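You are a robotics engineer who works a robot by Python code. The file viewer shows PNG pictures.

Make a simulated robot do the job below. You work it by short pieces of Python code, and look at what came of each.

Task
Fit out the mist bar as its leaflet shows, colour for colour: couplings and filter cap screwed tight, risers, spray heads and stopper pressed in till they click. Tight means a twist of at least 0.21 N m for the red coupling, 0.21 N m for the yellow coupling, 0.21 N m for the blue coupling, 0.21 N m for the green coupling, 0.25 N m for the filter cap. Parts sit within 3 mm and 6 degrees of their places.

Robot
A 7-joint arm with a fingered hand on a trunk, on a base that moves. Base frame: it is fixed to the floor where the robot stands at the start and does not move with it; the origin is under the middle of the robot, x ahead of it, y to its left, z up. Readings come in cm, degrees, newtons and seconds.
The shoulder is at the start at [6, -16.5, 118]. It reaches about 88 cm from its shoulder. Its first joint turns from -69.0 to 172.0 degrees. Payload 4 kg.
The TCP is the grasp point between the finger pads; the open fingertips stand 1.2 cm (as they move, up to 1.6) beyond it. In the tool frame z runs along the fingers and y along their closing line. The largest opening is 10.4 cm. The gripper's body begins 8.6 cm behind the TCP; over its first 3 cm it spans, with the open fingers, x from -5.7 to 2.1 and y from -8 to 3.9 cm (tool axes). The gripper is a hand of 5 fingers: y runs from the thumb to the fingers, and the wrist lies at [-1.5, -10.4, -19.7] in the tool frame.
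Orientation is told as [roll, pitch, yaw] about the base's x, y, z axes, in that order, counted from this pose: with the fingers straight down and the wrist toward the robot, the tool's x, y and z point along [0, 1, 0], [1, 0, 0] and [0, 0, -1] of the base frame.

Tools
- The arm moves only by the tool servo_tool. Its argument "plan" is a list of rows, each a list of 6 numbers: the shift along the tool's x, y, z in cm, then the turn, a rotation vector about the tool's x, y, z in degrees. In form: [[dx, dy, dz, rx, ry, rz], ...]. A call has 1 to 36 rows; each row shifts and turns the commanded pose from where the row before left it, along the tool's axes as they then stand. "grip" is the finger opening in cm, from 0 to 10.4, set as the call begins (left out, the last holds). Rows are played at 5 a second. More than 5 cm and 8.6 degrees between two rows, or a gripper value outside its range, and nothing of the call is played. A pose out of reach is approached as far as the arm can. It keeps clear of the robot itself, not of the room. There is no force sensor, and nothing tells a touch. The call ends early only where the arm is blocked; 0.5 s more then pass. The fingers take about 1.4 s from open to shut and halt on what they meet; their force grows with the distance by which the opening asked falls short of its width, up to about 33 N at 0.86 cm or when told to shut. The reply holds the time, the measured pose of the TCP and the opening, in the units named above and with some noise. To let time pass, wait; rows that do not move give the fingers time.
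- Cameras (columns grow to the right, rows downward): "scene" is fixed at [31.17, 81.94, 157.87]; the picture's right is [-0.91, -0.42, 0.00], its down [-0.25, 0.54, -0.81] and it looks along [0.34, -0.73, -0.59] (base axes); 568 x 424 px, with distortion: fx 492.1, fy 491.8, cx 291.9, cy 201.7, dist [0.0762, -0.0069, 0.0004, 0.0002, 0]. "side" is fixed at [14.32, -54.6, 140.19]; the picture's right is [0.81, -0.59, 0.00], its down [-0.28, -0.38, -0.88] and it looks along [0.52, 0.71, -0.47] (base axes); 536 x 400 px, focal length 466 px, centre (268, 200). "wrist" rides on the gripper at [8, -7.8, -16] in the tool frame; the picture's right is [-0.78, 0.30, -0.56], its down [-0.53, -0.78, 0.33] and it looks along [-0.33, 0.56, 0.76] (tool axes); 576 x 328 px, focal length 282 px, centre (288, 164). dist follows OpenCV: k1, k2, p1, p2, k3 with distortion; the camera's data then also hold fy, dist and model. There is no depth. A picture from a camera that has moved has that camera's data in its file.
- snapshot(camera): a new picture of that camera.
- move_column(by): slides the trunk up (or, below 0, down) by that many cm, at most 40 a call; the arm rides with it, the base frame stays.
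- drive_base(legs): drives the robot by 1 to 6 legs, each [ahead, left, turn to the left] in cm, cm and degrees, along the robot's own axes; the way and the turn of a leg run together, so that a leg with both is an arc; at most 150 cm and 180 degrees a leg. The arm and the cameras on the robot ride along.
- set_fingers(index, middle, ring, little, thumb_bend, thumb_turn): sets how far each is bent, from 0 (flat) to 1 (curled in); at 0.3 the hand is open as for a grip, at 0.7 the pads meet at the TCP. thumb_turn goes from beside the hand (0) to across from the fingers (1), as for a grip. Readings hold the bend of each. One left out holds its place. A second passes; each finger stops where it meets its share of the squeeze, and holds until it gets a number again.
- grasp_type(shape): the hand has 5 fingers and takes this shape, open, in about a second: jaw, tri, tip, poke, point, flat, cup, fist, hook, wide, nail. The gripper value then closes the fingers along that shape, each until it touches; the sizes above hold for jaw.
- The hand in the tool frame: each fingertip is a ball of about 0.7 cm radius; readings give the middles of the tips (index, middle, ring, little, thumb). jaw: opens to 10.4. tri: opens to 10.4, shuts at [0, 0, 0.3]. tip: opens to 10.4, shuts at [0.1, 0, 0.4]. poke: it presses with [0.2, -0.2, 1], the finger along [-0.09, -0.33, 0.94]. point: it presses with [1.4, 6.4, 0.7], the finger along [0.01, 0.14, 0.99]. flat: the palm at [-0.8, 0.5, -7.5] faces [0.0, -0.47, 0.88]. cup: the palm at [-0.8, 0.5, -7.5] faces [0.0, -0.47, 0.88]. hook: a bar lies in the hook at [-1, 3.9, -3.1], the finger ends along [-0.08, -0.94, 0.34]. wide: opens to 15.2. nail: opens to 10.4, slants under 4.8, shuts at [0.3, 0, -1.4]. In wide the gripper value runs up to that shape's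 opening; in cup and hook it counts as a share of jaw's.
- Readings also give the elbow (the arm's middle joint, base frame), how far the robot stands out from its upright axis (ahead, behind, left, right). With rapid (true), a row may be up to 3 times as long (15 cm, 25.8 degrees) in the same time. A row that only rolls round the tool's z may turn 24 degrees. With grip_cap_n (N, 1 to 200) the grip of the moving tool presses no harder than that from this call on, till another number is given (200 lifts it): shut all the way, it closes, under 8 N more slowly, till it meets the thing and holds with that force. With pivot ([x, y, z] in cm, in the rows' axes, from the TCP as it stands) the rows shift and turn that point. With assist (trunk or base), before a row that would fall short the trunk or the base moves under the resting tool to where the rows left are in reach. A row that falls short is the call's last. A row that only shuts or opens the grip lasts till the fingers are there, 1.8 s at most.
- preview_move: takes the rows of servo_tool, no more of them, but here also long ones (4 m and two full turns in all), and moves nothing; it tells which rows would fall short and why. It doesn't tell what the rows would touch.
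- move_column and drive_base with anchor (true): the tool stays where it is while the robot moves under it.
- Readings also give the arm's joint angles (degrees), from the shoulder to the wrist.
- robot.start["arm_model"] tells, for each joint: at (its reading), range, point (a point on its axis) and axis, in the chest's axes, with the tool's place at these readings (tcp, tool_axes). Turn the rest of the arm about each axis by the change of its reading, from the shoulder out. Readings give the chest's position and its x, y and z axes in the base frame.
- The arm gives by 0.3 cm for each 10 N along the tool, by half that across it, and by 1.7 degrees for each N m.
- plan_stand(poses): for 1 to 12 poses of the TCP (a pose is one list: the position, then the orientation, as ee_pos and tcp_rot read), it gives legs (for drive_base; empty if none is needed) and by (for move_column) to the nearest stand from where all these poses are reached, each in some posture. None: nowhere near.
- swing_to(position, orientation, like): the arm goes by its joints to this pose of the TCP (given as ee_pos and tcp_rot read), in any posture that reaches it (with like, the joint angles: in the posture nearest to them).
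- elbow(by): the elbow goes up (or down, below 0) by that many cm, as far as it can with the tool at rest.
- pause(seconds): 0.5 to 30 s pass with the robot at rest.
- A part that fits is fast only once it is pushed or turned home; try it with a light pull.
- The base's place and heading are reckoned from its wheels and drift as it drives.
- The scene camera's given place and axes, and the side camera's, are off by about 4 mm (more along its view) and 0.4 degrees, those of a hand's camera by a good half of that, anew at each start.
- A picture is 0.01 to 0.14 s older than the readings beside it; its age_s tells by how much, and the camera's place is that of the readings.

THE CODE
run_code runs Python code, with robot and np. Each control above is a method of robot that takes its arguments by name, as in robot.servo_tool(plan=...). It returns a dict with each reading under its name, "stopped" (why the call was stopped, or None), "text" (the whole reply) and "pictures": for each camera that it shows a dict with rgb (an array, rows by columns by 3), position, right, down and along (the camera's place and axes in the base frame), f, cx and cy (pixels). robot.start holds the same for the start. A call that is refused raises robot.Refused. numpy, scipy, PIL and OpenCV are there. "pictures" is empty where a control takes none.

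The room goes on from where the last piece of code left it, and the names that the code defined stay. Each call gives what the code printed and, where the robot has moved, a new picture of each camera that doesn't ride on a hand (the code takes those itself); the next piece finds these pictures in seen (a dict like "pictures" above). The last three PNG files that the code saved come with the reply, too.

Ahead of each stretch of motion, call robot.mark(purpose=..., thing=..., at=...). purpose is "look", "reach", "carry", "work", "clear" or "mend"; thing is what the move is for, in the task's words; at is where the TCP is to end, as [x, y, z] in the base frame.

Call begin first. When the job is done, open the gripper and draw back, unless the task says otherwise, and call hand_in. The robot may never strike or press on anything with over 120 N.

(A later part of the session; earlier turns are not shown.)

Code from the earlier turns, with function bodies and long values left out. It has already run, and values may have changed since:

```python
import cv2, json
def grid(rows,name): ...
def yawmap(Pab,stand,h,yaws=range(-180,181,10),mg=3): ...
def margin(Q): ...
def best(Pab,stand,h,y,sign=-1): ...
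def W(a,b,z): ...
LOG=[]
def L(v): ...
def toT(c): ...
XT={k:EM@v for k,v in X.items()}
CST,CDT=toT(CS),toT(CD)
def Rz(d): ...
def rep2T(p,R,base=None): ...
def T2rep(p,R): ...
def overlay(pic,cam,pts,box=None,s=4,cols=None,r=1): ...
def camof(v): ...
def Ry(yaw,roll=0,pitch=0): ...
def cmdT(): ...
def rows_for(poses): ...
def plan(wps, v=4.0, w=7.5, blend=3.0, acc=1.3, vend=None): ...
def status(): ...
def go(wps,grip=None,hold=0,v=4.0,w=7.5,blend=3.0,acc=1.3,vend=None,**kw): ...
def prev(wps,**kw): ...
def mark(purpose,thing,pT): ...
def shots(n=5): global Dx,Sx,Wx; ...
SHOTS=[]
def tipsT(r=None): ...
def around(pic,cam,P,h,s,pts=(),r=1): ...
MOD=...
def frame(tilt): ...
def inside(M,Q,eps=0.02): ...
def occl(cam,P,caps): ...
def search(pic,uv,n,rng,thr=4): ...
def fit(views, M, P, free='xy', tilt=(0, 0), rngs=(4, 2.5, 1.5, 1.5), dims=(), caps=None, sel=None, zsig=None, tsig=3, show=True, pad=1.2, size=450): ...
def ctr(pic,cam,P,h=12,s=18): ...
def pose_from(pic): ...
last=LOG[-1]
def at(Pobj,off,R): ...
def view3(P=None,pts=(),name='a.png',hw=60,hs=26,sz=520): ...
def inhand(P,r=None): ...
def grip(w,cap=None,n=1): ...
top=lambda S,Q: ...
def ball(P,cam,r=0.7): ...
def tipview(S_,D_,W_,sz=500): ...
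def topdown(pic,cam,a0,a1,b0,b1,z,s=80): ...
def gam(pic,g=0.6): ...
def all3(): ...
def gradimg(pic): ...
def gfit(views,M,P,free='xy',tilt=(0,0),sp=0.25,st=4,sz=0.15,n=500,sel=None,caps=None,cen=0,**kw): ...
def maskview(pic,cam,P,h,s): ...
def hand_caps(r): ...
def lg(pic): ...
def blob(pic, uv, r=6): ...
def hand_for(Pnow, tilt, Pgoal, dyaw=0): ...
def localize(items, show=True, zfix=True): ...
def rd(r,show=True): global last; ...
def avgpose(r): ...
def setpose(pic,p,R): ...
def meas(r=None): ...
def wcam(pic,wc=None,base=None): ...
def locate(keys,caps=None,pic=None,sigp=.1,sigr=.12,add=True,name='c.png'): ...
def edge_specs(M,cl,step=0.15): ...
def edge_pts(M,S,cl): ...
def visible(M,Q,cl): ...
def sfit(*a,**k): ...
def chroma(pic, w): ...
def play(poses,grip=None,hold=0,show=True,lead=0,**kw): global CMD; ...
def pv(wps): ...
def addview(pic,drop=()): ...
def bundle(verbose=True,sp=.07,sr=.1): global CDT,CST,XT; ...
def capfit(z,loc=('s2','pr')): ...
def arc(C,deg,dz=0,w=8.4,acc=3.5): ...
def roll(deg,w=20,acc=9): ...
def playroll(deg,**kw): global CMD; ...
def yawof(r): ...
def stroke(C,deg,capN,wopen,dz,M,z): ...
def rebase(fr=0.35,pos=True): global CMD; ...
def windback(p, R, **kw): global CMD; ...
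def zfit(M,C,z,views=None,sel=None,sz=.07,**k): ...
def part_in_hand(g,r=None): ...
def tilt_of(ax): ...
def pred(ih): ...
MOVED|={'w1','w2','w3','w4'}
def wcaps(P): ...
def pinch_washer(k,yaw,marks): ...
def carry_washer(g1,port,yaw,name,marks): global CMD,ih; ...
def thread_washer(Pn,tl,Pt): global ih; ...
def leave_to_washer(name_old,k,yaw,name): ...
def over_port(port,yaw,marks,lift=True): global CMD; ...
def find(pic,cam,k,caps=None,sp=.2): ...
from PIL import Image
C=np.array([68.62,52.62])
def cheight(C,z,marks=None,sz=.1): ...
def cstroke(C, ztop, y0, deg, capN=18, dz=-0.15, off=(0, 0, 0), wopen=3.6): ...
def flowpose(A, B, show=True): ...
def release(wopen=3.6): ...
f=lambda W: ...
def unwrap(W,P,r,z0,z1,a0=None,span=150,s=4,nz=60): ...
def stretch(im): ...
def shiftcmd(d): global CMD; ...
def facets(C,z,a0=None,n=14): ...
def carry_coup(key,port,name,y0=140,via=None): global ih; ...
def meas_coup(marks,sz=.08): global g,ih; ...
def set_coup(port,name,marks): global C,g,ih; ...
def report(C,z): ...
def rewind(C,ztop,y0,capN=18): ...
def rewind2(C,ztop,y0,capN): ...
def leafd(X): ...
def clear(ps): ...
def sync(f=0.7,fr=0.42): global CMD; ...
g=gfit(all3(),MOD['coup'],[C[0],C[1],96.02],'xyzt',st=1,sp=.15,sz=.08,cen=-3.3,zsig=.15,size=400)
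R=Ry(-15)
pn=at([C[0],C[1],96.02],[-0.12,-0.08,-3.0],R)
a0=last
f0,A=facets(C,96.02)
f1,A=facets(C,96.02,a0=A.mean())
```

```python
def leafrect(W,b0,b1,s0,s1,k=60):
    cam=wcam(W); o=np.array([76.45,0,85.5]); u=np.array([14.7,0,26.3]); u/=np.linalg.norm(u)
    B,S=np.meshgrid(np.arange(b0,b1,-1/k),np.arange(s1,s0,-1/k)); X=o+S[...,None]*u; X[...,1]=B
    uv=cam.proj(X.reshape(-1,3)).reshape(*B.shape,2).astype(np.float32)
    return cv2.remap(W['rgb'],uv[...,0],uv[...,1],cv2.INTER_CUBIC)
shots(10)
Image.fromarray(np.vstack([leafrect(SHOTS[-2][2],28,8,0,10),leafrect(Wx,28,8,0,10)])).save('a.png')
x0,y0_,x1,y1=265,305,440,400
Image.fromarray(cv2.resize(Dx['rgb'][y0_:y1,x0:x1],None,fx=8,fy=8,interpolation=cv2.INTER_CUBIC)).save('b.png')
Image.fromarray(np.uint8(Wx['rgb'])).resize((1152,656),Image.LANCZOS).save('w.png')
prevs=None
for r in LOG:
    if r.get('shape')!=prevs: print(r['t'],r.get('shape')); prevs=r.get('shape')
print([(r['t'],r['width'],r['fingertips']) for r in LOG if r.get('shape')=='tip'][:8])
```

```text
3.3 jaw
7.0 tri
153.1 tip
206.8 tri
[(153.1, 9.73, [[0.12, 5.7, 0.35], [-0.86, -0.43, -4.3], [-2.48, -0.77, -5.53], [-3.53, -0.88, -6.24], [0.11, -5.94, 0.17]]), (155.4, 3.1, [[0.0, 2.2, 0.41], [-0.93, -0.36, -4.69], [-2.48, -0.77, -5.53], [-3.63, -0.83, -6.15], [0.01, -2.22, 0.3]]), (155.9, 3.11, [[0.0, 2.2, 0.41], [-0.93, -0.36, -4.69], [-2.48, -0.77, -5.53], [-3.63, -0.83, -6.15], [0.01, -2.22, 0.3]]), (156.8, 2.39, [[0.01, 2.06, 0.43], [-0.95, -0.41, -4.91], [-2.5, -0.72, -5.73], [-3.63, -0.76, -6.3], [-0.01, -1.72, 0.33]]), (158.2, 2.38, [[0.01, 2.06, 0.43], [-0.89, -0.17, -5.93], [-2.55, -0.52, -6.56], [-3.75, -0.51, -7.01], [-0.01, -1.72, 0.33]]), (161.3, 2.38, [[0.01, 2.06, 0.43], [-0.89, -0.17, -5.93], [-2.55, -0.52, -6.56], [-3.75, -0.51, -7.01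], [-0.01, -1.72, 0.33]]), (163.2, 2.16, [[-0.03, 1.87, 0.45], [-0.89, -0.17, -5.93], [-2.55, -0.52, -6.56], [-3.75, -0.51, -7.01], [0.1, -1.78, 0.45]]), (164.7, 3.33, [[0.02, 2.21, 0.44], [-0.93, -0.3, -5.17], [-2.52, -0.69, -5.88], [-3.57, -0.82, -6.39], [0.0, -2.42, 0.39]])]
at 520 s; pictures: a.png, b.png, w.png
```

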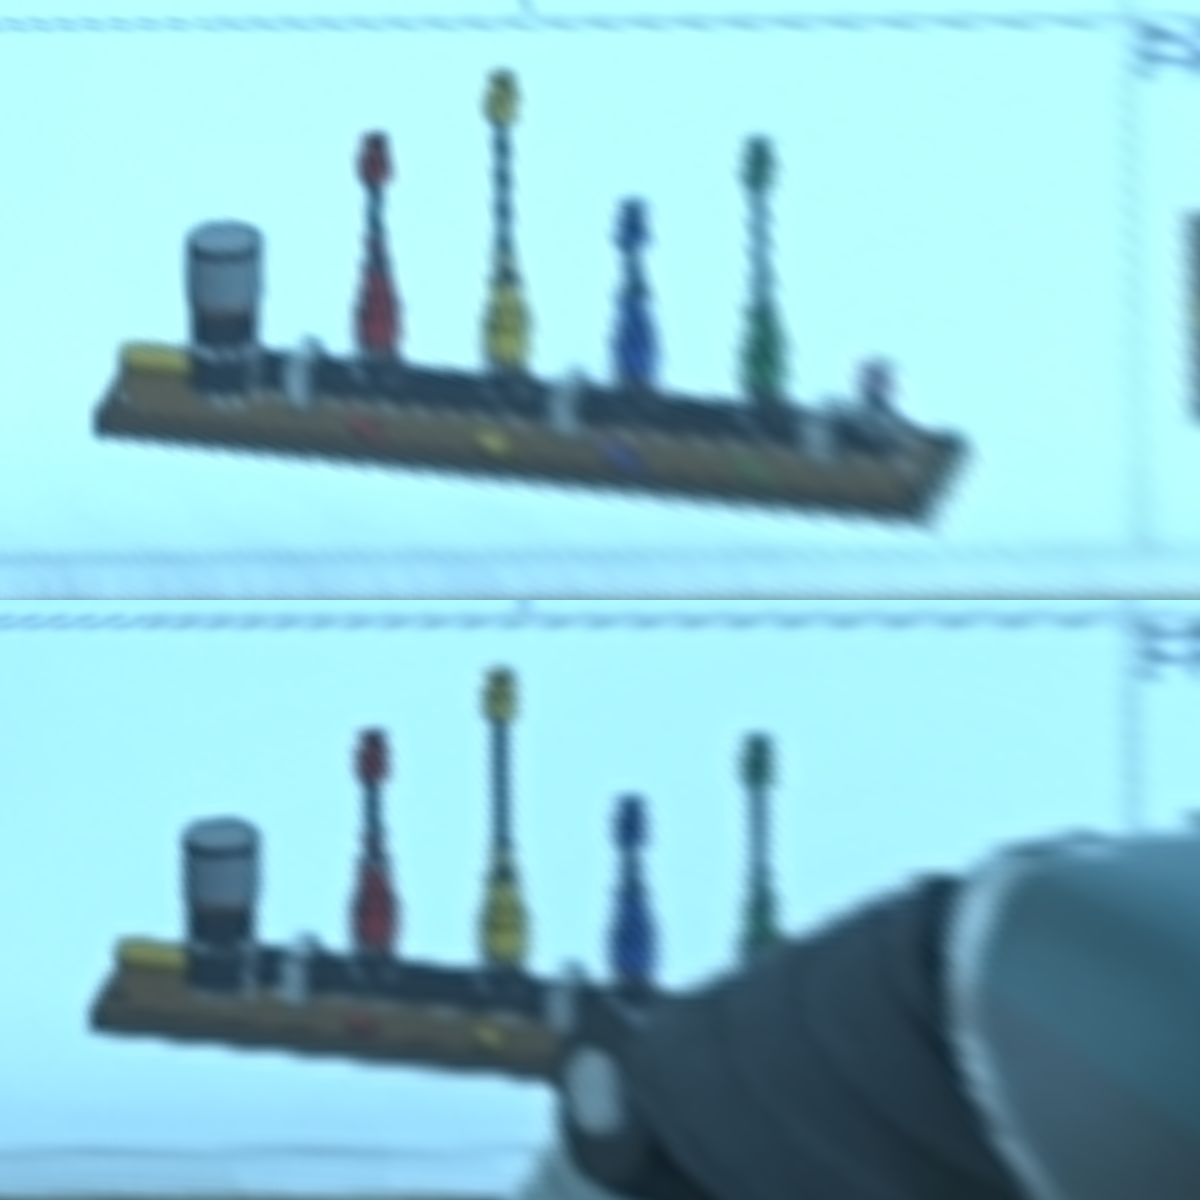

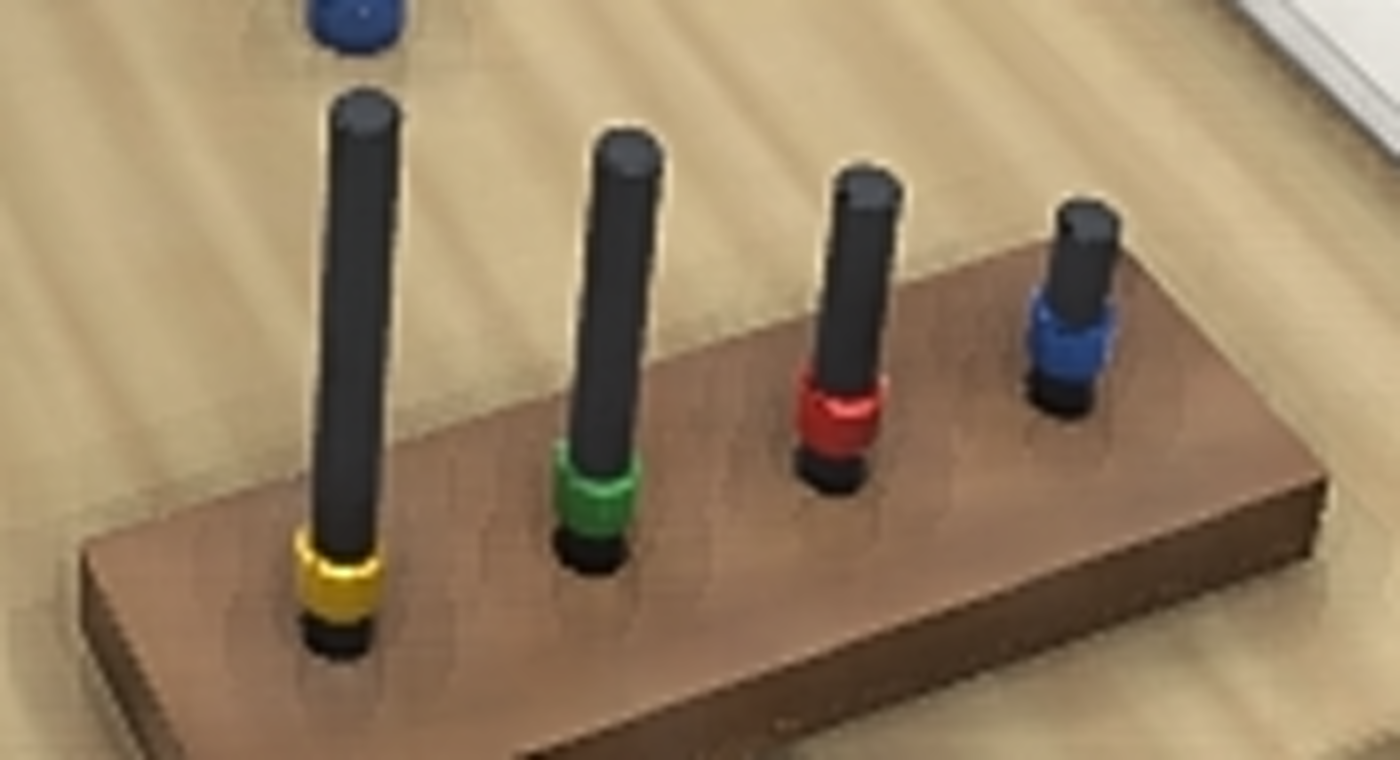

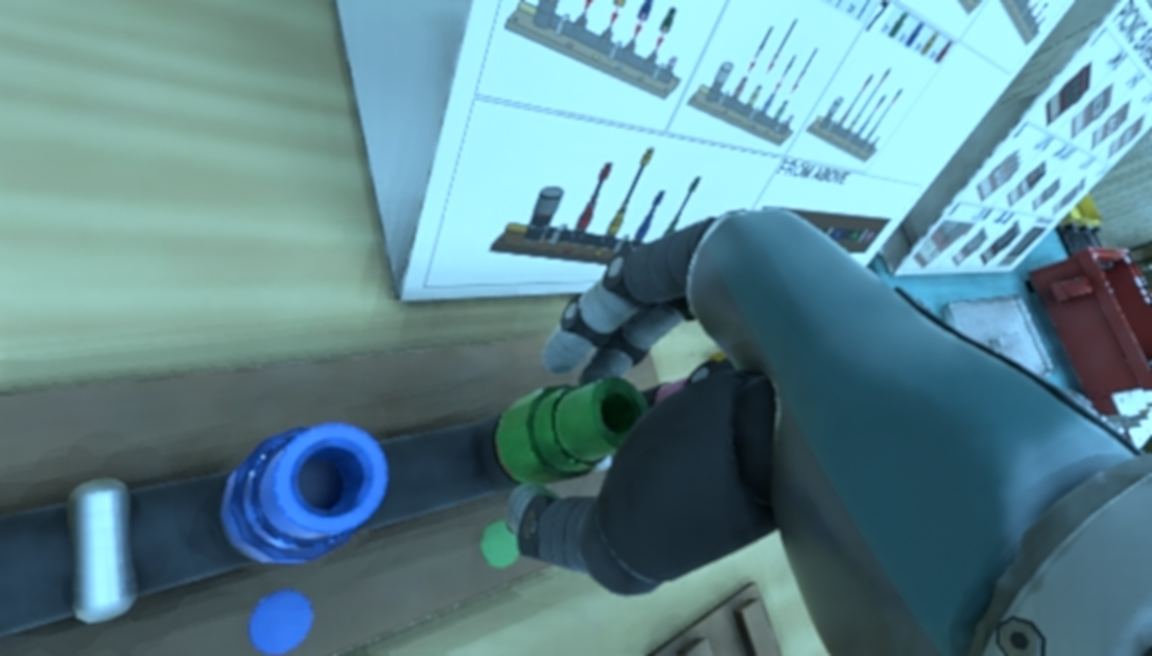

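```python
def riserM(top,low=1.2): L1=top-89.2; return [(0.55,0,0,-L1),(0.725,0,-L1,-L1-1.0),(0.55,0,-L1-1.0,-L1-1.0-low)]
ims=[];RG={}
for k in ('ry','rg','rr','rb'):
    gg=fit([(Dx,CDT)],riserM(XT[k][2]),XT[k],'xy',dims=[(0,0),(1,0),(0,3),(1,3)],caps=[],rngs=(2,1.5,1.2),size=380); ims+=gg['ims']; RG[k]=gg
grid([ims],'a.png')
sync()
p0,R0=cmdT(); yp=0
hv=XT['ry']+[0,0,2.6]
W1=[(p0+[0,0,7],R0),(hv+[0.5,1.5,2.5],Ry(yp)),(hv,Ry(yp))]
pv(W1+[(hv-[0,0,4],Ry(0)),(hv+[0,0,3],Ry(0)),(np.array([62,30,110]),Ry(0)),(np.array([68.6,44.6,109.5]),Ry(0)),(np.array([68.6,44.6,105]),Ry(0))])
print(last['trunk travel left (down, up)'])
```

```text
fit [49.935 -8.703 99.126] tilt [0. 0.] dims [  0.568   0.769  -9.736 -10.783] n [226] mad 0.14
fit [54.903 -8.771 96.667] tilt [0. 0.] dims [ 0.567  0.697 -7.394 -8.327] n [183] mad 0.16
fit [59.923 -8.774 94.157] tilt [0. 0.] dims [ 0.57   0.683 -4.852 -5.833] n [142] mad 0.16
fit [64.838 -8.844 91.721] tilt [0. 0.] dims [ 0.569  0.685 -2.316 -3.273] n [107] mad 0.20
13 every row is in reach

[-81.5, 9.5]
at 520 s; pictures: scene, side, a.png
```

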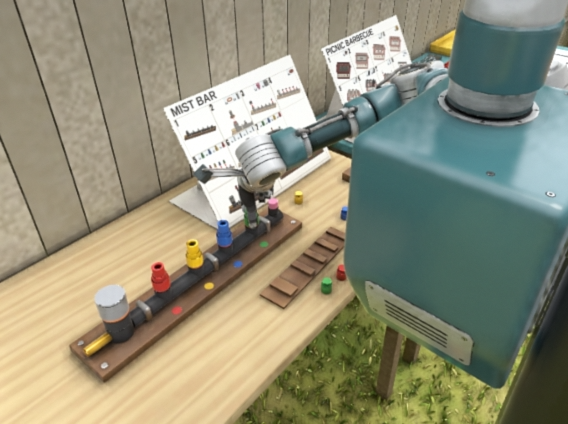

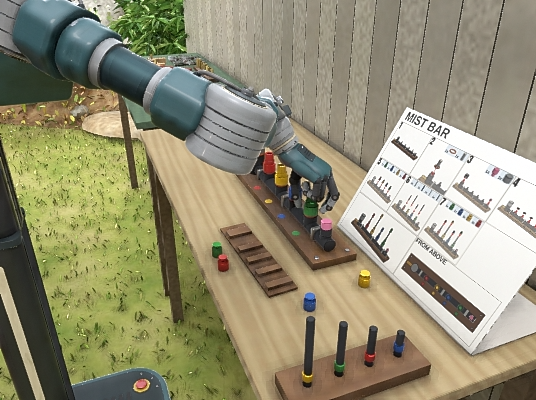

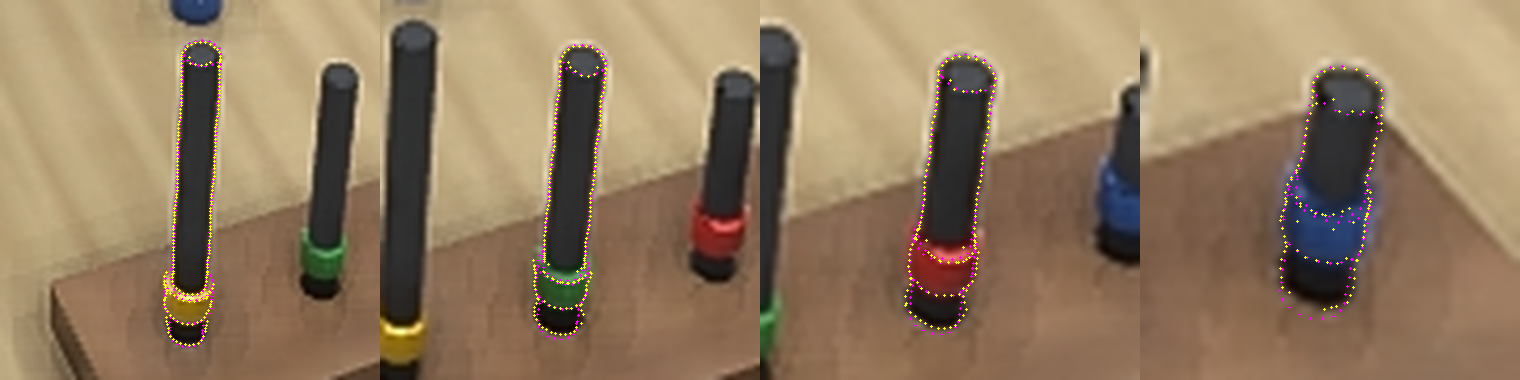

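```python
def riserM(top,low=1.15): L1=top-89.35; return [(0.56,0,0,-L1),(0.72,0,-L1,-L1-1.0),(0.56,0,-L1-1.0,-L1-1.0-low)]
mark('reach','yellow riser',XT['ry']-[0,0,1.5])
go(W1,blend=5,vend=0.9)
rd(robot.grasp_type(shape='tip'))
shots(6)
Image.fromarray(np.uint8(Wx['rgb'])).resize((1152,656),Image.LANCZOS).save('w.png')
```

```text
t 524.4 T [ 49.799  -8.764 101.763] [ 0.162 -0.034 -0.305] err [-0.069 -0.014  0.037] [ 0.162 -0.035 -0.305] w 3.95 stop None 
 q [65.7, 112.6, -93.5, 103.1, 107.7, -26.8, -21.2] chest z 131.86 tips [[0.96, 2.57, 0.39], [-0.89, 2.63, 0.41], [0.07, -2.65, 0.31]]
t 525.3 T [ 49.782  -8.769 101.768] [ 0.16  -0.028 -0.312] err [-0.086 -0.019  0.041] [ 0.16  -0.029 -0.312] w 9.07 stop None 
 q [65.7, 112.6, -93.5, 103.1, 107.7, -26.8, -21.1] chest z 131.86 tips [[0.19, 5.83, 0.19], [-0.97, -0.37, -4.36], [-0.03, -5.89, 0.2]]
at 526 s; pictures: scene, side, w.png
```

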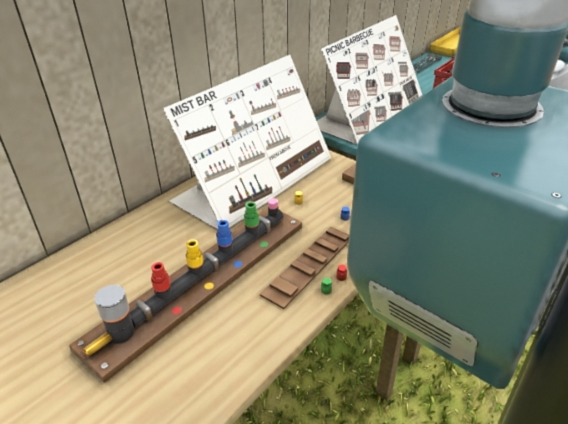

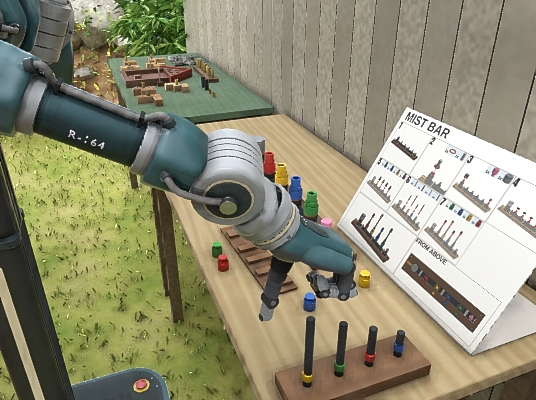

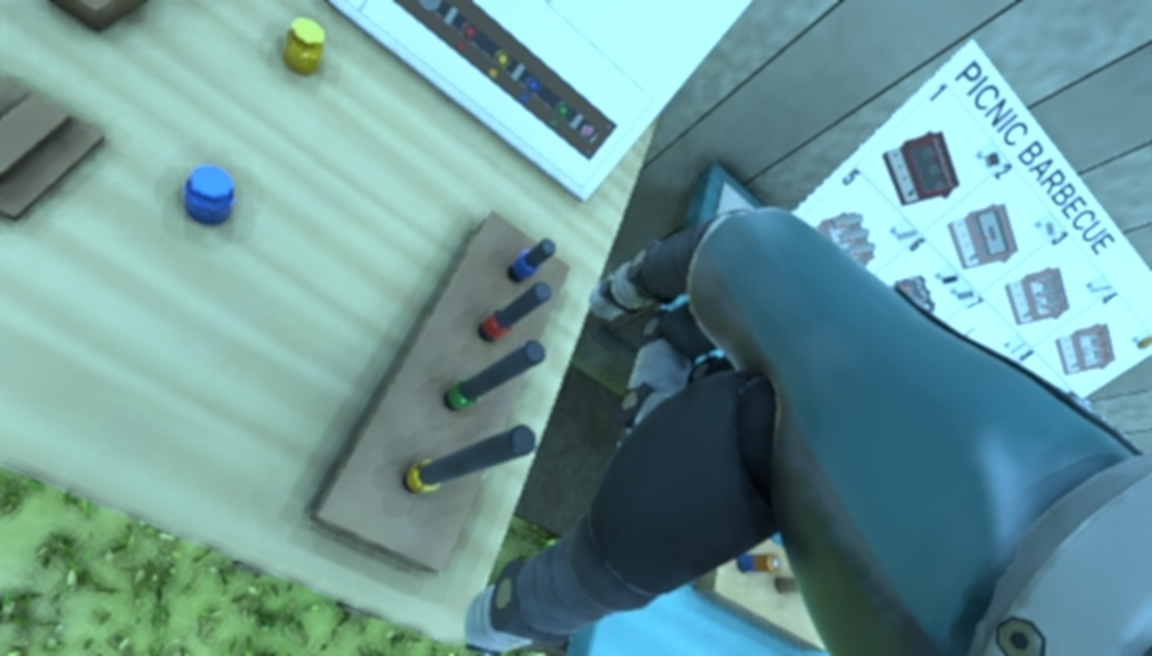

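```python
locate(['hb','hy'],name=None)
ims=[]
for k in ('ry','rg','rr','rb'):
    gg=gfit(all3()[::2],riserM(XT[k][2]),XT[k],'xyz',sp=.12,sz=.1,n=300,size=380); RG[k]=gg; print('  was',XT[k],' in hand',inhand(gg['P']))
    ims.append(gg['ims'])
    g1=gfit(all3()[:1],riserM(XT[k][2]),XT[k],'xy',sp=.12,n=200,size=380)
grid([[i[0] for i in ims],[i[1] for i in ims]],'a.png')
gg=gfit(all3()[::2],riserM(XT['ry'][2]),RG['ry']['P'],'xyzt',sp=.05,sz=.05,st=1,n=300,size=380,cen=-6)
```

```text
located [ 49.699  -8.765 101.732] [ 0.146  0.009 -0.32 ] shift [-0.083  0.004 -0.035 -0.014  0.038 -0.008] res {'hb': 0.14, 'hy': 0.11}
  minus cmd [-0.169 -0.015  0.006] [ 0.146  0.009 -0.32 ]
fit [49.881 -8.811 99.215] tilt [0. 0.] dims [] n [317, 223] mad 0.17
  was [49.868 -8.75  99.126]  in hand [-0.051  0.183  2.517]
fit [49.807 -8.735 99.126] tilt [0. 0.] dims [] n [335] mad 0.22
fit [54.875 -8.801 96.667] tilt [0. 0.] dims [] n [264, 179] mad 0.22
  was [54.867 -8.814 96.667]  in hand [-0.02   5.177  5.064]
fit [54.809 -8.764 96.667] tilt [0. 0.] dims [] n [255] mad 0.21
fit [59.881 -8.815 94.179] tilt [0. 0.] dims [] n [184, 141] mad 0.25
  was [59.866 -8.779 94.157]  in hand [-0.013 10.183  7.552]
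fit [59.84  -8.799 94.157] tilt [0. 0.] dims [] n [184] mad 0.25
fit [64.855 -8.821 91.719] tilt [0. 0.] dims [] n [129, 106] mad 0.27
  was [64.823 -8.848 91.721]  in hand [ 0.003 15.158 10.011]
fit [64.81  -8.812 91.721] tilt [0. 0.] dims [] n [132] mad 0.29
fit [49.861 -8.78  99.2  ] tilt [-0.326 -0.194] dims [] n [320, 225] mad 0.17
at 526 s; pictures: a.png
```

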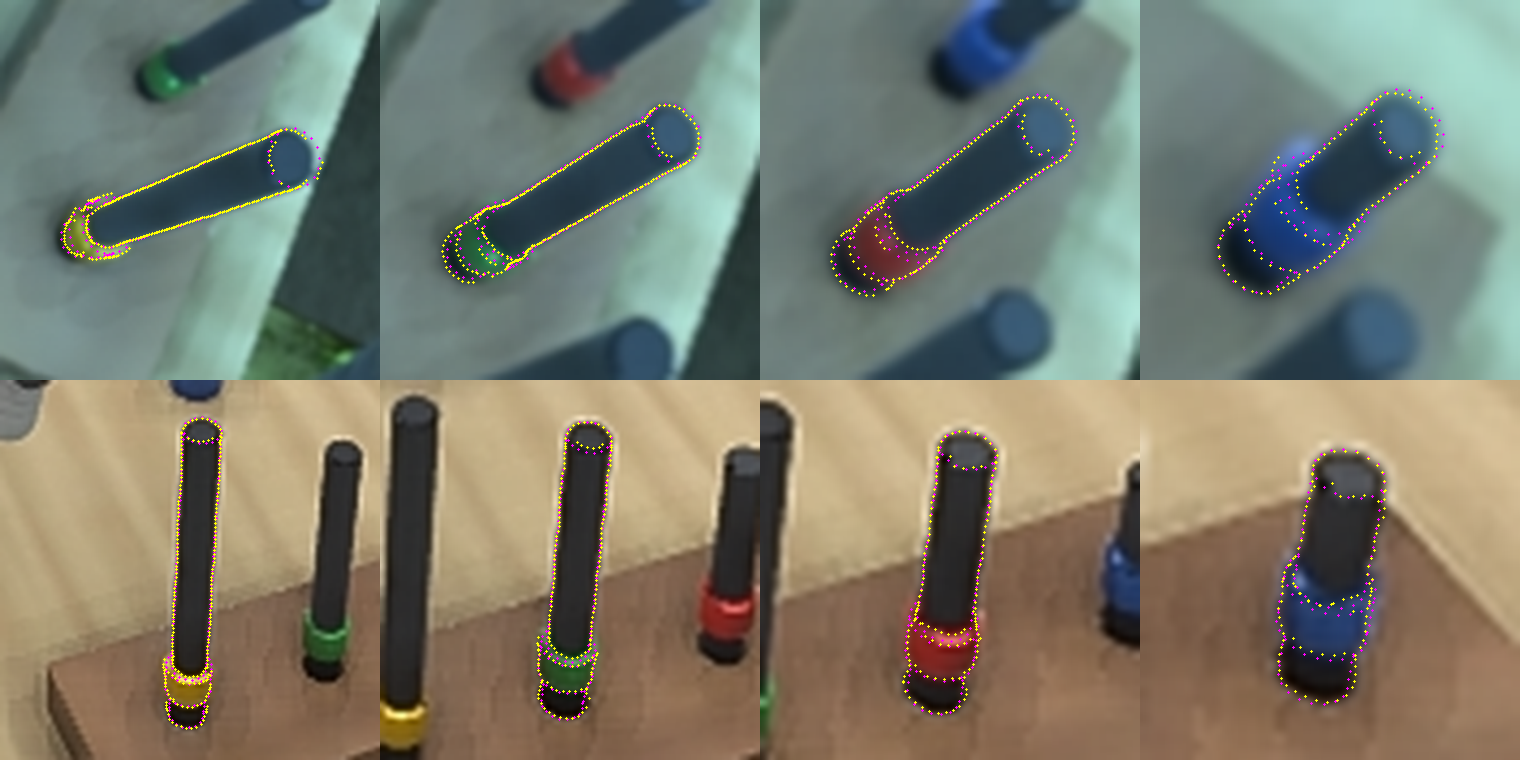

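```python
XT['ry']=np.array([49.86,-8.79,99.2]);XT['rg']=np.array([54.86,-8.80,96.7]);XT['rr']=np.array([59.87,-8.81,94.2]);XT['rb']=np.array([64.85,-8.82,91.7])
rebase()
OFFR=[0.02,0.0,-1.5]
pg_=at(XT['ry'],OFFR,Ry(0))
go([(pg_,Ry(0))],grip=2.0,v=0.9,acc=0.4)
shots(5)
Mr=riserM(99.2)
g=gfit(all3()[:1],Mr,XT['ry'],'xy',sp=.12); print(inhand(g['P']),tipsT()[[0,4]])
grid([g['ims']],'a.png'); view3(name='b.png',hs=30)
```

```text
t 530.2 T [50.066 -8.726 97.645] [ 0.151  0.039 -0.238] err [ 0.206  0.084 -0.055] [ 0.151  0.038 -0.238] w 2.14 stop None 
 q [65.5, 108.7, -99.6, 100.1, 109.5, -20.6, -24.0] chest z 131.86 tips [[0.15, 0.88, 0.13], [-0.91, -0.44, -4.94], [-0.04, -1.43, 0.06]]
fit [49.904 -8.723 99.2  ] tilt [0. 0.] dims [] n [273] mad 0.19
[ 0.007 -0.163 -1.555] [[50.947 -8.579 97.514]
 [48.636 -8.76  97.586]]
at 530 s; pictures: scene, side, a.png, b.png
```

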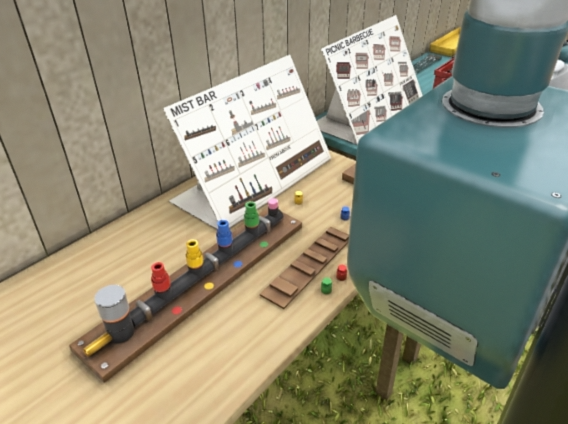

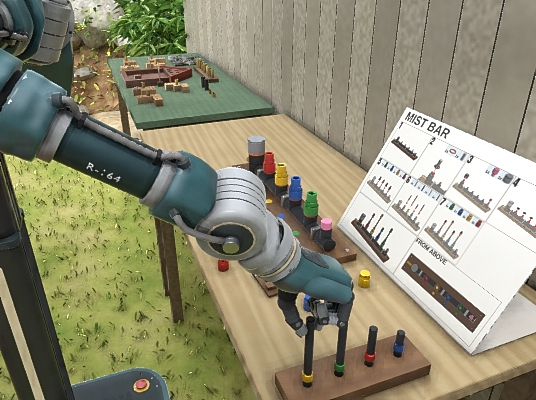

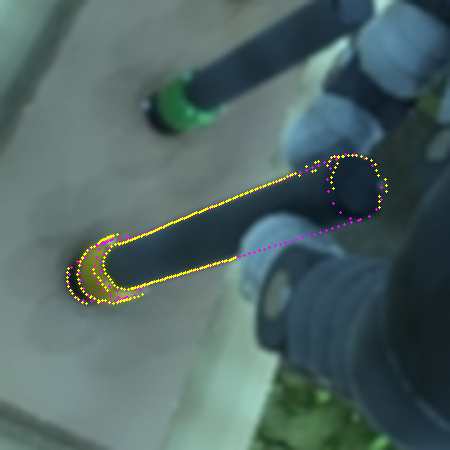

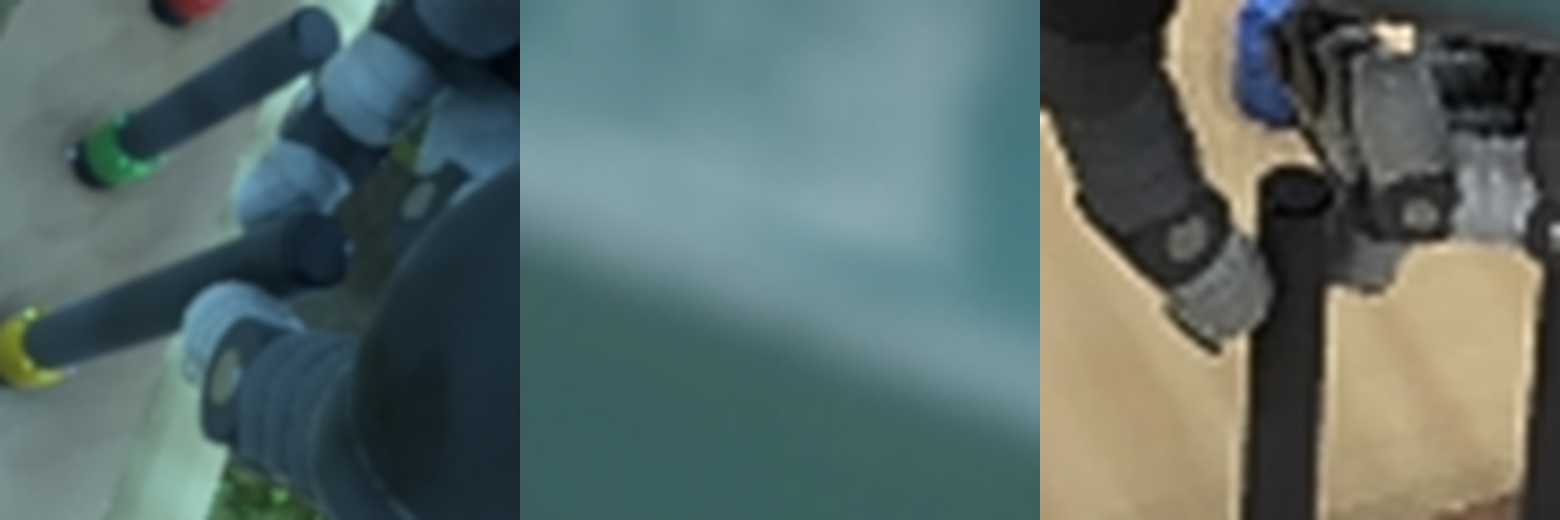

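```python
for r in LOG:
    if r.get('shape')=='tip': print(r['t'],r['width'],r['fingertips'][0],r['fingertips'][4],'gap %.2f'%(r['fingertips'][0][1]-r['fingertips'][4][1]),r['bend'])
print(last['text'])
s_=robot.snapshot(camera='wrist'); print({k:v for k,v in s_.items() if k!='pictures'})
```

```text
153.1 9.73 [0.12, 5.7, 0.35] [0.11, -5.94, 0.17] gap 11.64 [0.31, 0.9, 0.95, 0.96, 0.34, 0.97]
155.4 3.1 [0.0, 2.2, 0.41] [0.01, -2.22, 0.3] gap 4.42 [0.58, 0.93, 0.95, 0.96, 0.59, 1.0]
155.9 3.11 [0.0, 2.2, 0.41] [0.01, -2.22, 0.3] gap 4.42 [0.58, 0.93, 0.95, 0.96, 0.59, 1.0]
156.8 2.39 [0.01, 2.06, 0.43] [-0.01, -1.72, 0.33] gap 3.78 [0.6, 0.94, 0.96, 0.97, 0.62, 1.0]
158.2 2.38 [0.01, 2.06, 0.43] [-0.01, -1.72, 0.33] gap 3.78 [0.6, 1.0, 1.0, 1.0, 0.62, 1.0]
161.3 2.38 [0.01, 2.06, 0.43] [-0.01, -1.72, 0.33] gap 3.78 [0.6, 1.0, 1.0, 1.0, 0.62, 1.0]
163.2 2.16 [-0.03, 1.87, 0.45] [0.1, -1.78, 0.45] gap 3.65 [0.6, 1.0, 1.0, 1.0, 0.64, 1.0]
164.7 3.33 [0.02, 2.21, 0.44] [0.0, -2.42, 0.39] gap 4.63 [0.58, 0.95, 0.98, 0.98, 0.57, 1.0]
167.8 3.18 [0.02, 2.21, 0.44] [0.06, -2.33, 0.37] gap 4.54 [0.58, 0.93, 0.95, 0.96, 0.58, 1.0]
169.1 3.18 [0.02, 2.21, 0.44] [0.06, -2.33, 0.37] gap 4.54 [0.58, 0.93, 0.95, 0.96, 0.58, 1.0]
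170.0 2.48 [0.13, 1.92, 0.3] [-0.12, -1.85, 0.29] gap 3.77 [0.61, 0.94, 0.96, 0.97, 0.61, 1.0]
173.9 2.37 [0.0, 1.86, 0.35] [0.06, -1.81, 0.31] gap 3.67 [0.61, 1.0, 1.0, 1.0, 0.62, 1.0]
176.2 2.37 [0.0, 1.86, 0.35] [0.06, -1.81, 0.31] gap 3.67 [0.61, 1.0, 1.0, 1.0, 0.62, 1.0]
177.7 2.97 [-0.01, 2.28, 0.43] [-0.01, -2.07, 0.34] gap 4.35 [0.58, 1.0, 1.0, 1.0, 0.6, 1.0]
180.8 3.27 [-0.01, 2.28, 0.43] [-0.01, -2.29, 0.23] gap 4.57 [0.57, 0.93, 0.95, 0.96, 0.58, 1.0]
182.2 3.28 [-0.01, 2.28, 0.43] [-0.01, -2.48, 0.31] gap 4.76 [0.57, 0.93, 0.95, 0.96, 0.58, 1.0]
182.9 2.14 [-0.05, 2.15, 0.5] [-0.03, -1.97, 0.38] gap 4.12 [0.59, 0.93, 0.95, 0.96, 0.62, 1.0]
185.0 2.49 [0.11, 1.86, 0.38] [0.07, -1.67, 0.23] gap 3.53 [0.6, 1.0, 1.0, 1.0, 0.61, 1.0]
188.0 2.49 [0.11, 1.86, 0.38] [0.14, -1.77, 0.33] gap 3.63 [0.6, 1.0, 1.0, 1.0, 0.62, 1.0]
189.9 2.49 [0.11, 1.86, 0.38] [0.14, -1.77, 0.33] gap 3.63 [0.6, 1.0, 1.0, 1.0, 0.62, 1.0]
191.0 3.1 [-0.02, 2.26, 0.45] [0.07, -2.29, 0.26] gap 4.55 [0.58, 0.98, 1.0, 1.0, 0.58, 1.0]
193.8 3.18 [-0.02, 2.26, 0.45] [0.03, -2.25, 0.26] gap 4.51 [0.58, 0.93, 0.95, 0.96, 0.58, 1.0]
195.0 3.18 [-0.02, 2.26, 0.45] [0.03, -2.25, 0.26] gap 4.51 [0.58, 0.93, 0.95, 0.96, 0.58, 1.0]
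195.9 2.4 [-0.04, 1.85, 0.48] [-0.01, -1.9, 0.27] gap 3.75 [0.61, 0.95, 0.97, 0.98, 0.61, 1.0]
199.3 2.37 [0.03, 1.91, 0.43] [-0.01, -1.9, 0.27] gap 3.81 [0.61, 1.0, 1.0, 1.0, 0.61, 1.0]
201.4 2.32 [0.03, 1.91, 0.43] [-0.01, -1.9, 0.27] gap 3.81 [0.61, 1.0, 1.0, 1.0, 0.61, 1.0]
202.9 2.97 [-0.02, 2.22, 0.47] [-0.07, -2.28, 0.35] gap 4.50 [0.57, 0.95, 0.96, 0.97, 0.58, 1.0]
205.9 3.01 [0.05, 2.24, 0.44] [-0.07, -2.28, 0.35] gap 4.52 [0.57, 0.93, 0.95, 0.96, 0.58, 1.0]
525.3 9.07 [0.19, 5.83, 0.19] [-0.03, -5.89, 0.2] gap 11.72 [0.31, 0.91, 0.95, 0.96, 0.35, 0.98]
530.2 2.14 [0.15, 0.88, 0.13] [-0.04, -1.43, 0.06] gap 2.31 [0.7, 0.94, 0.96, 0.97, 0.62, 1.0]
t: 530.2
ee_pos: [46.41, -21.89, 97.69]
tcp_rot: [0.1, 0.0, -14.9]
width: 2.14
shape: tip
bend: [0.7, 0.94, 0.96, 0.97, 0.62, 1.0]
fingertips: [[0.15, 0.88, 0.13], [-0.91, -0.44, -4.94], [-2.47, -0.69, -5.64], [-3.64, -0.78, -6.23], [-0.04, -1.43, 0.06]]
joint angles: [65.5, 108.7, -99.6, 100.1, 109.5, -20.6, -24.0]
elbow: [12.25, -7.26, 135.46]
joints allow a turn about the tool's z of: [0.0, -160.0]
trunk travel left (down, up): [-81.5, 9.5]
robot x, y, heading: [27.44, 40.01, -15.0]
stands out: [38.3, 24.0, 24.0, 61.5]
chest position: [27.28, 39.36, 131.86]
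chest axes: [[0.9665, -0.2567, -0.0004], [0.2567, 0.9665, 0.0045], [-0.0008, -0.0044, 1.0]]
{'stopped': None, 'text': 'taken', 'taken': ''}
at 530 s; pictures: none, as the robot has not moved
```

```python
for k in ('ry','rg','rr'):
    gg=gfit(all3()[::2],riserM(XT[k][2]),XT[k],'xyt',sp=.08,st=1,n=300,size=380,cen=-5)
grip(0,22)
print(last['bend'])
shots(6)
g=gfit(all3()[::2],Mr,XT['ry'],'xyt',sp=.12,st=1,cen=-10); ih=part_in_hand(g); print(ih)
grid([g['ims']],'a.png'); view3(name='b.png',hs=30)
```

```text
fit [49.882 -8.685 99.199] tilt [-0.263 -0.117] dims [] n [277, 207] mad 0.20
fit [54.949 -8.708 96.7  ] tilt [-0.143  0.166] dims [] n [259, 176] mad 0.18
fit [59.949 -8.727 94.2  ] tilt [-0.191 -0.079] dims [] n [215, 144] mad 0.23
t 531.5 T [50.063 -8.732 97.645] [ 0.153  0.034 -0.295] err [ 0.203  0.078 -0.055] [ 0.153  0.033 -0.295] w 1.1 stop None 
 q [65.5, 108.7, -99.6, 100.1, 109.5, -20.6, -24.0] chest z 131.85 tips [[0.21, 0.91, 0.23], [-0.85, -0.38, -5.42], [-0.1, -1.1, 0.22]]
[0.7, 0.98, 0.99, 1.0, 0.66, 1.0]
fit [50.111 -8.863 99.197] tilt [0.447 1.177] dims [] n [277, 201] mad 0.17
(array([-0.126,  0.048, -1.552]), array([-0.005,  0.02 , -1.   ]))
at 532 s; pictures: scene, side, a.png, b.png
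```

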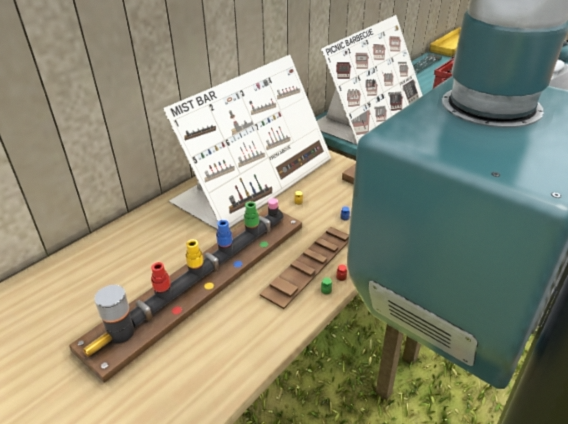

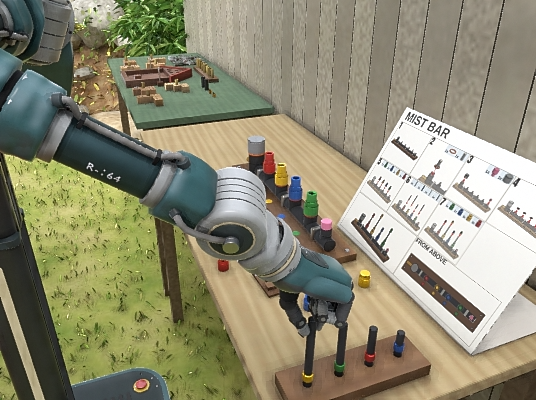

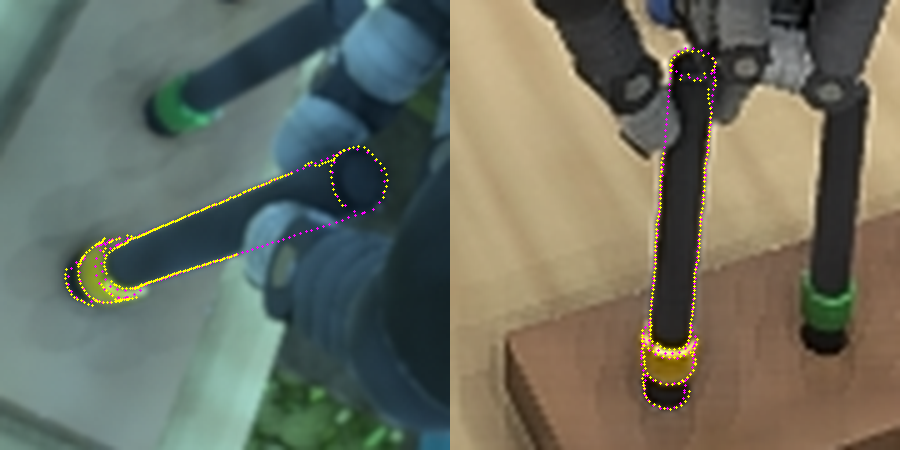

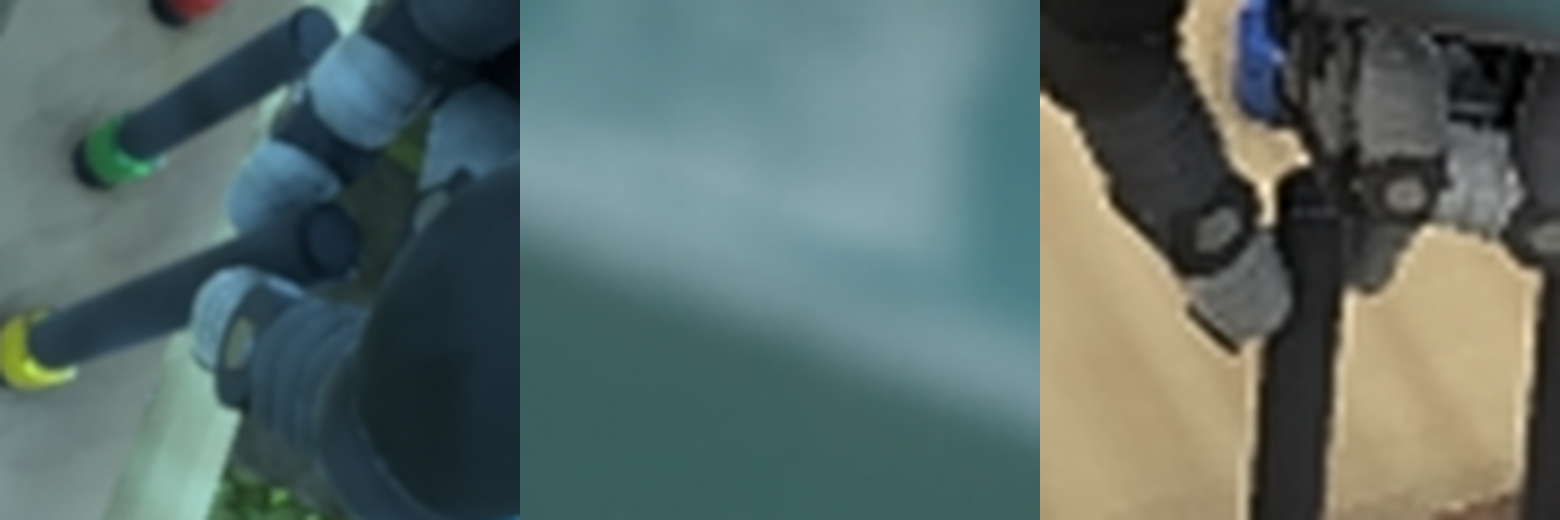

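```python
MOVED.add('ry')
p0,R0=cmdT(); Ct=XT['Cy']
ph=np.array([Ct[0],Ct[1],96.02+0.7+13.9-1.55]); mark('carry','yellow riser',ph-[0,0,3])
W=[(p0+[0,0,7],R0),(ph+[-2.0,-5,1.8],Ry(0)),(ph,Ry(0))]
ps=plan(W,blend=4,acc=0.8,vend=0.7); print(len(ps),np.round([p for p,R in ps[:6]],1))
play(ps)
shots(6)
Image.fromarray(np.uint8(Wx['rgb'])).resize((1152,656),Image.LANCZOS).save('w.png')
view3(np.array([68.63,44.63,99]),name='b.png',hw=50,hs=32)
```

```text
22 [[ 49.9  -8.8  98.2]
 [ 49.9  -8.8  99.5]
 [ 49.9  -8.8 101.5]
 [ 50.1  -8.2 103.7]
 [ 50.9  -5.8 105.1]
 [ 52.1  -2.3 105.5]]
t 537.0 T [ 68.674  44.823 108.993] [0.185 0.042 0.159] err [ 0.044  0.193 -0.077] [0.185 0.042 0.159] w 0.99 stop None 
 q [73.3, 33.3, -76.4, 116.0, 42.7, -91.6, 76.0] chest z 131.86 tips [[0.04, 0.89, 0.33], [-0.84, -0.31, -5.9], [0.12, -1.02, 0.24]]
at 537 s; pictures: scene, side, w.png, b.png
```

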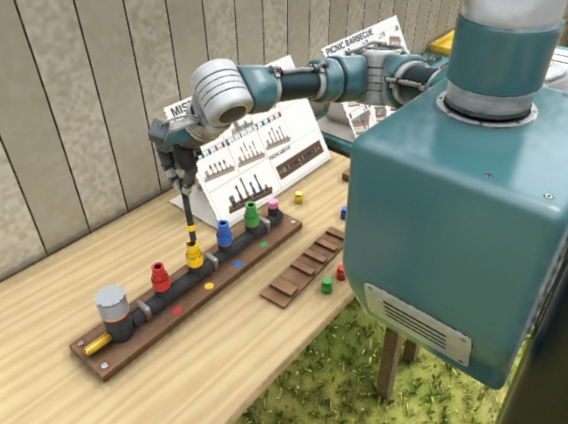

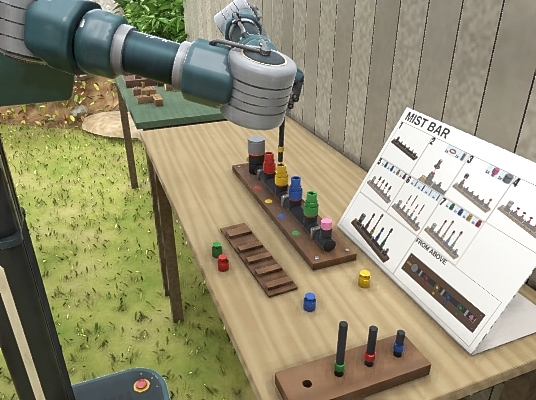

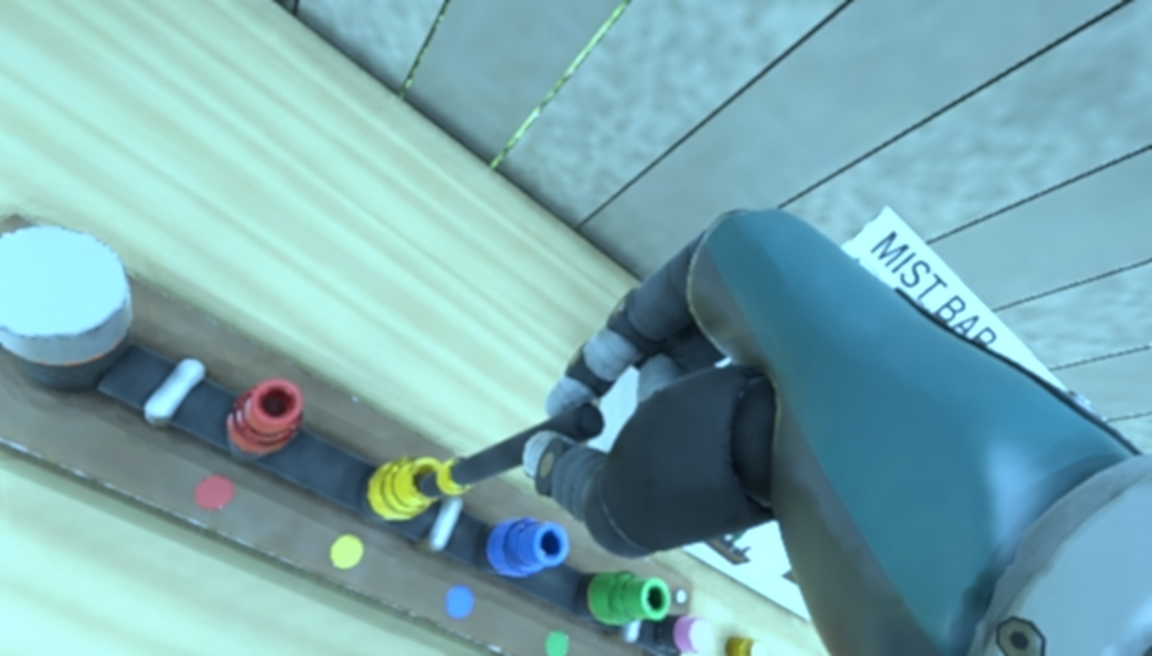

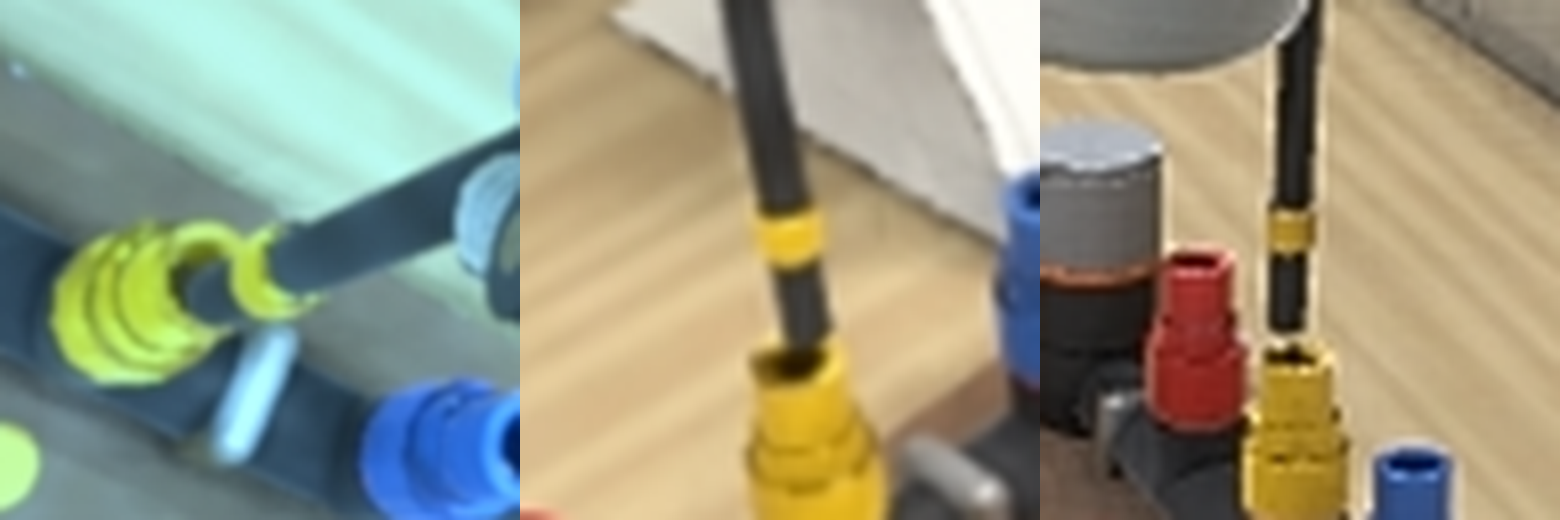

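```python
locate(['dr','dy','db','dg'],name=None)
P0,t0=pred(ih); print(P0,t0)
Mr=riserM(99.2,2.7)
low=lambda S,Q:Q[:,2]<-4.5
g=gfit(all3(),Mr,P0,'xyzt',tilt=t0,sp=.15,sz=.15,st=1.5,cen=-2,dims=[(2,3)],n=800,sel=low,zsig=.3)
Lr=-g['M'][2][3]; bt=g['P']+frame(g['tilt'])@[0,0,-Lr]; print('L',Lr,'bottom',bt,part_in_hand(g))
gc=gfit(all3(),MOD['coup'],XT['Cy'],'xyz',sp=.08,sz=.05,caps=[(g['P'],bt+[0,0,.5],0.75)])
grid([g['ims'],gc['ims']],'a.png')
```

```text
located [ 68.634  44.769 109.   ] [0.145 0.063 0.224] shift [-0.04  -0.055  0.007 -0.039  0.022  0.065] res {'dr': 0.12, 'dy': 0.04, 'db': 0.09, 'dg': 0.15}
  minus cmd [ 0.004  0.139 -0.07 ] [0.145 0.064 0.224]
[ 68.684  44.639 110.552] [0.428 1.211]
fit [ 68.673  44.603 110.834] tilt [0.088 2.112] dims [-13.623] n [229, 126, 95] mad 0.25
L 13.623474610338025 bottom [68.171 44.623 97.22 ] (array([-0.162,  0.037, -1.834]), array([ 0.001,  0.036, -0.999]))
fit [68.628 44.603 96.094] tilt [0. 0.] dims [] n [267, 173, 154] mad 0.29
at 537 s; pictures: a.png
```

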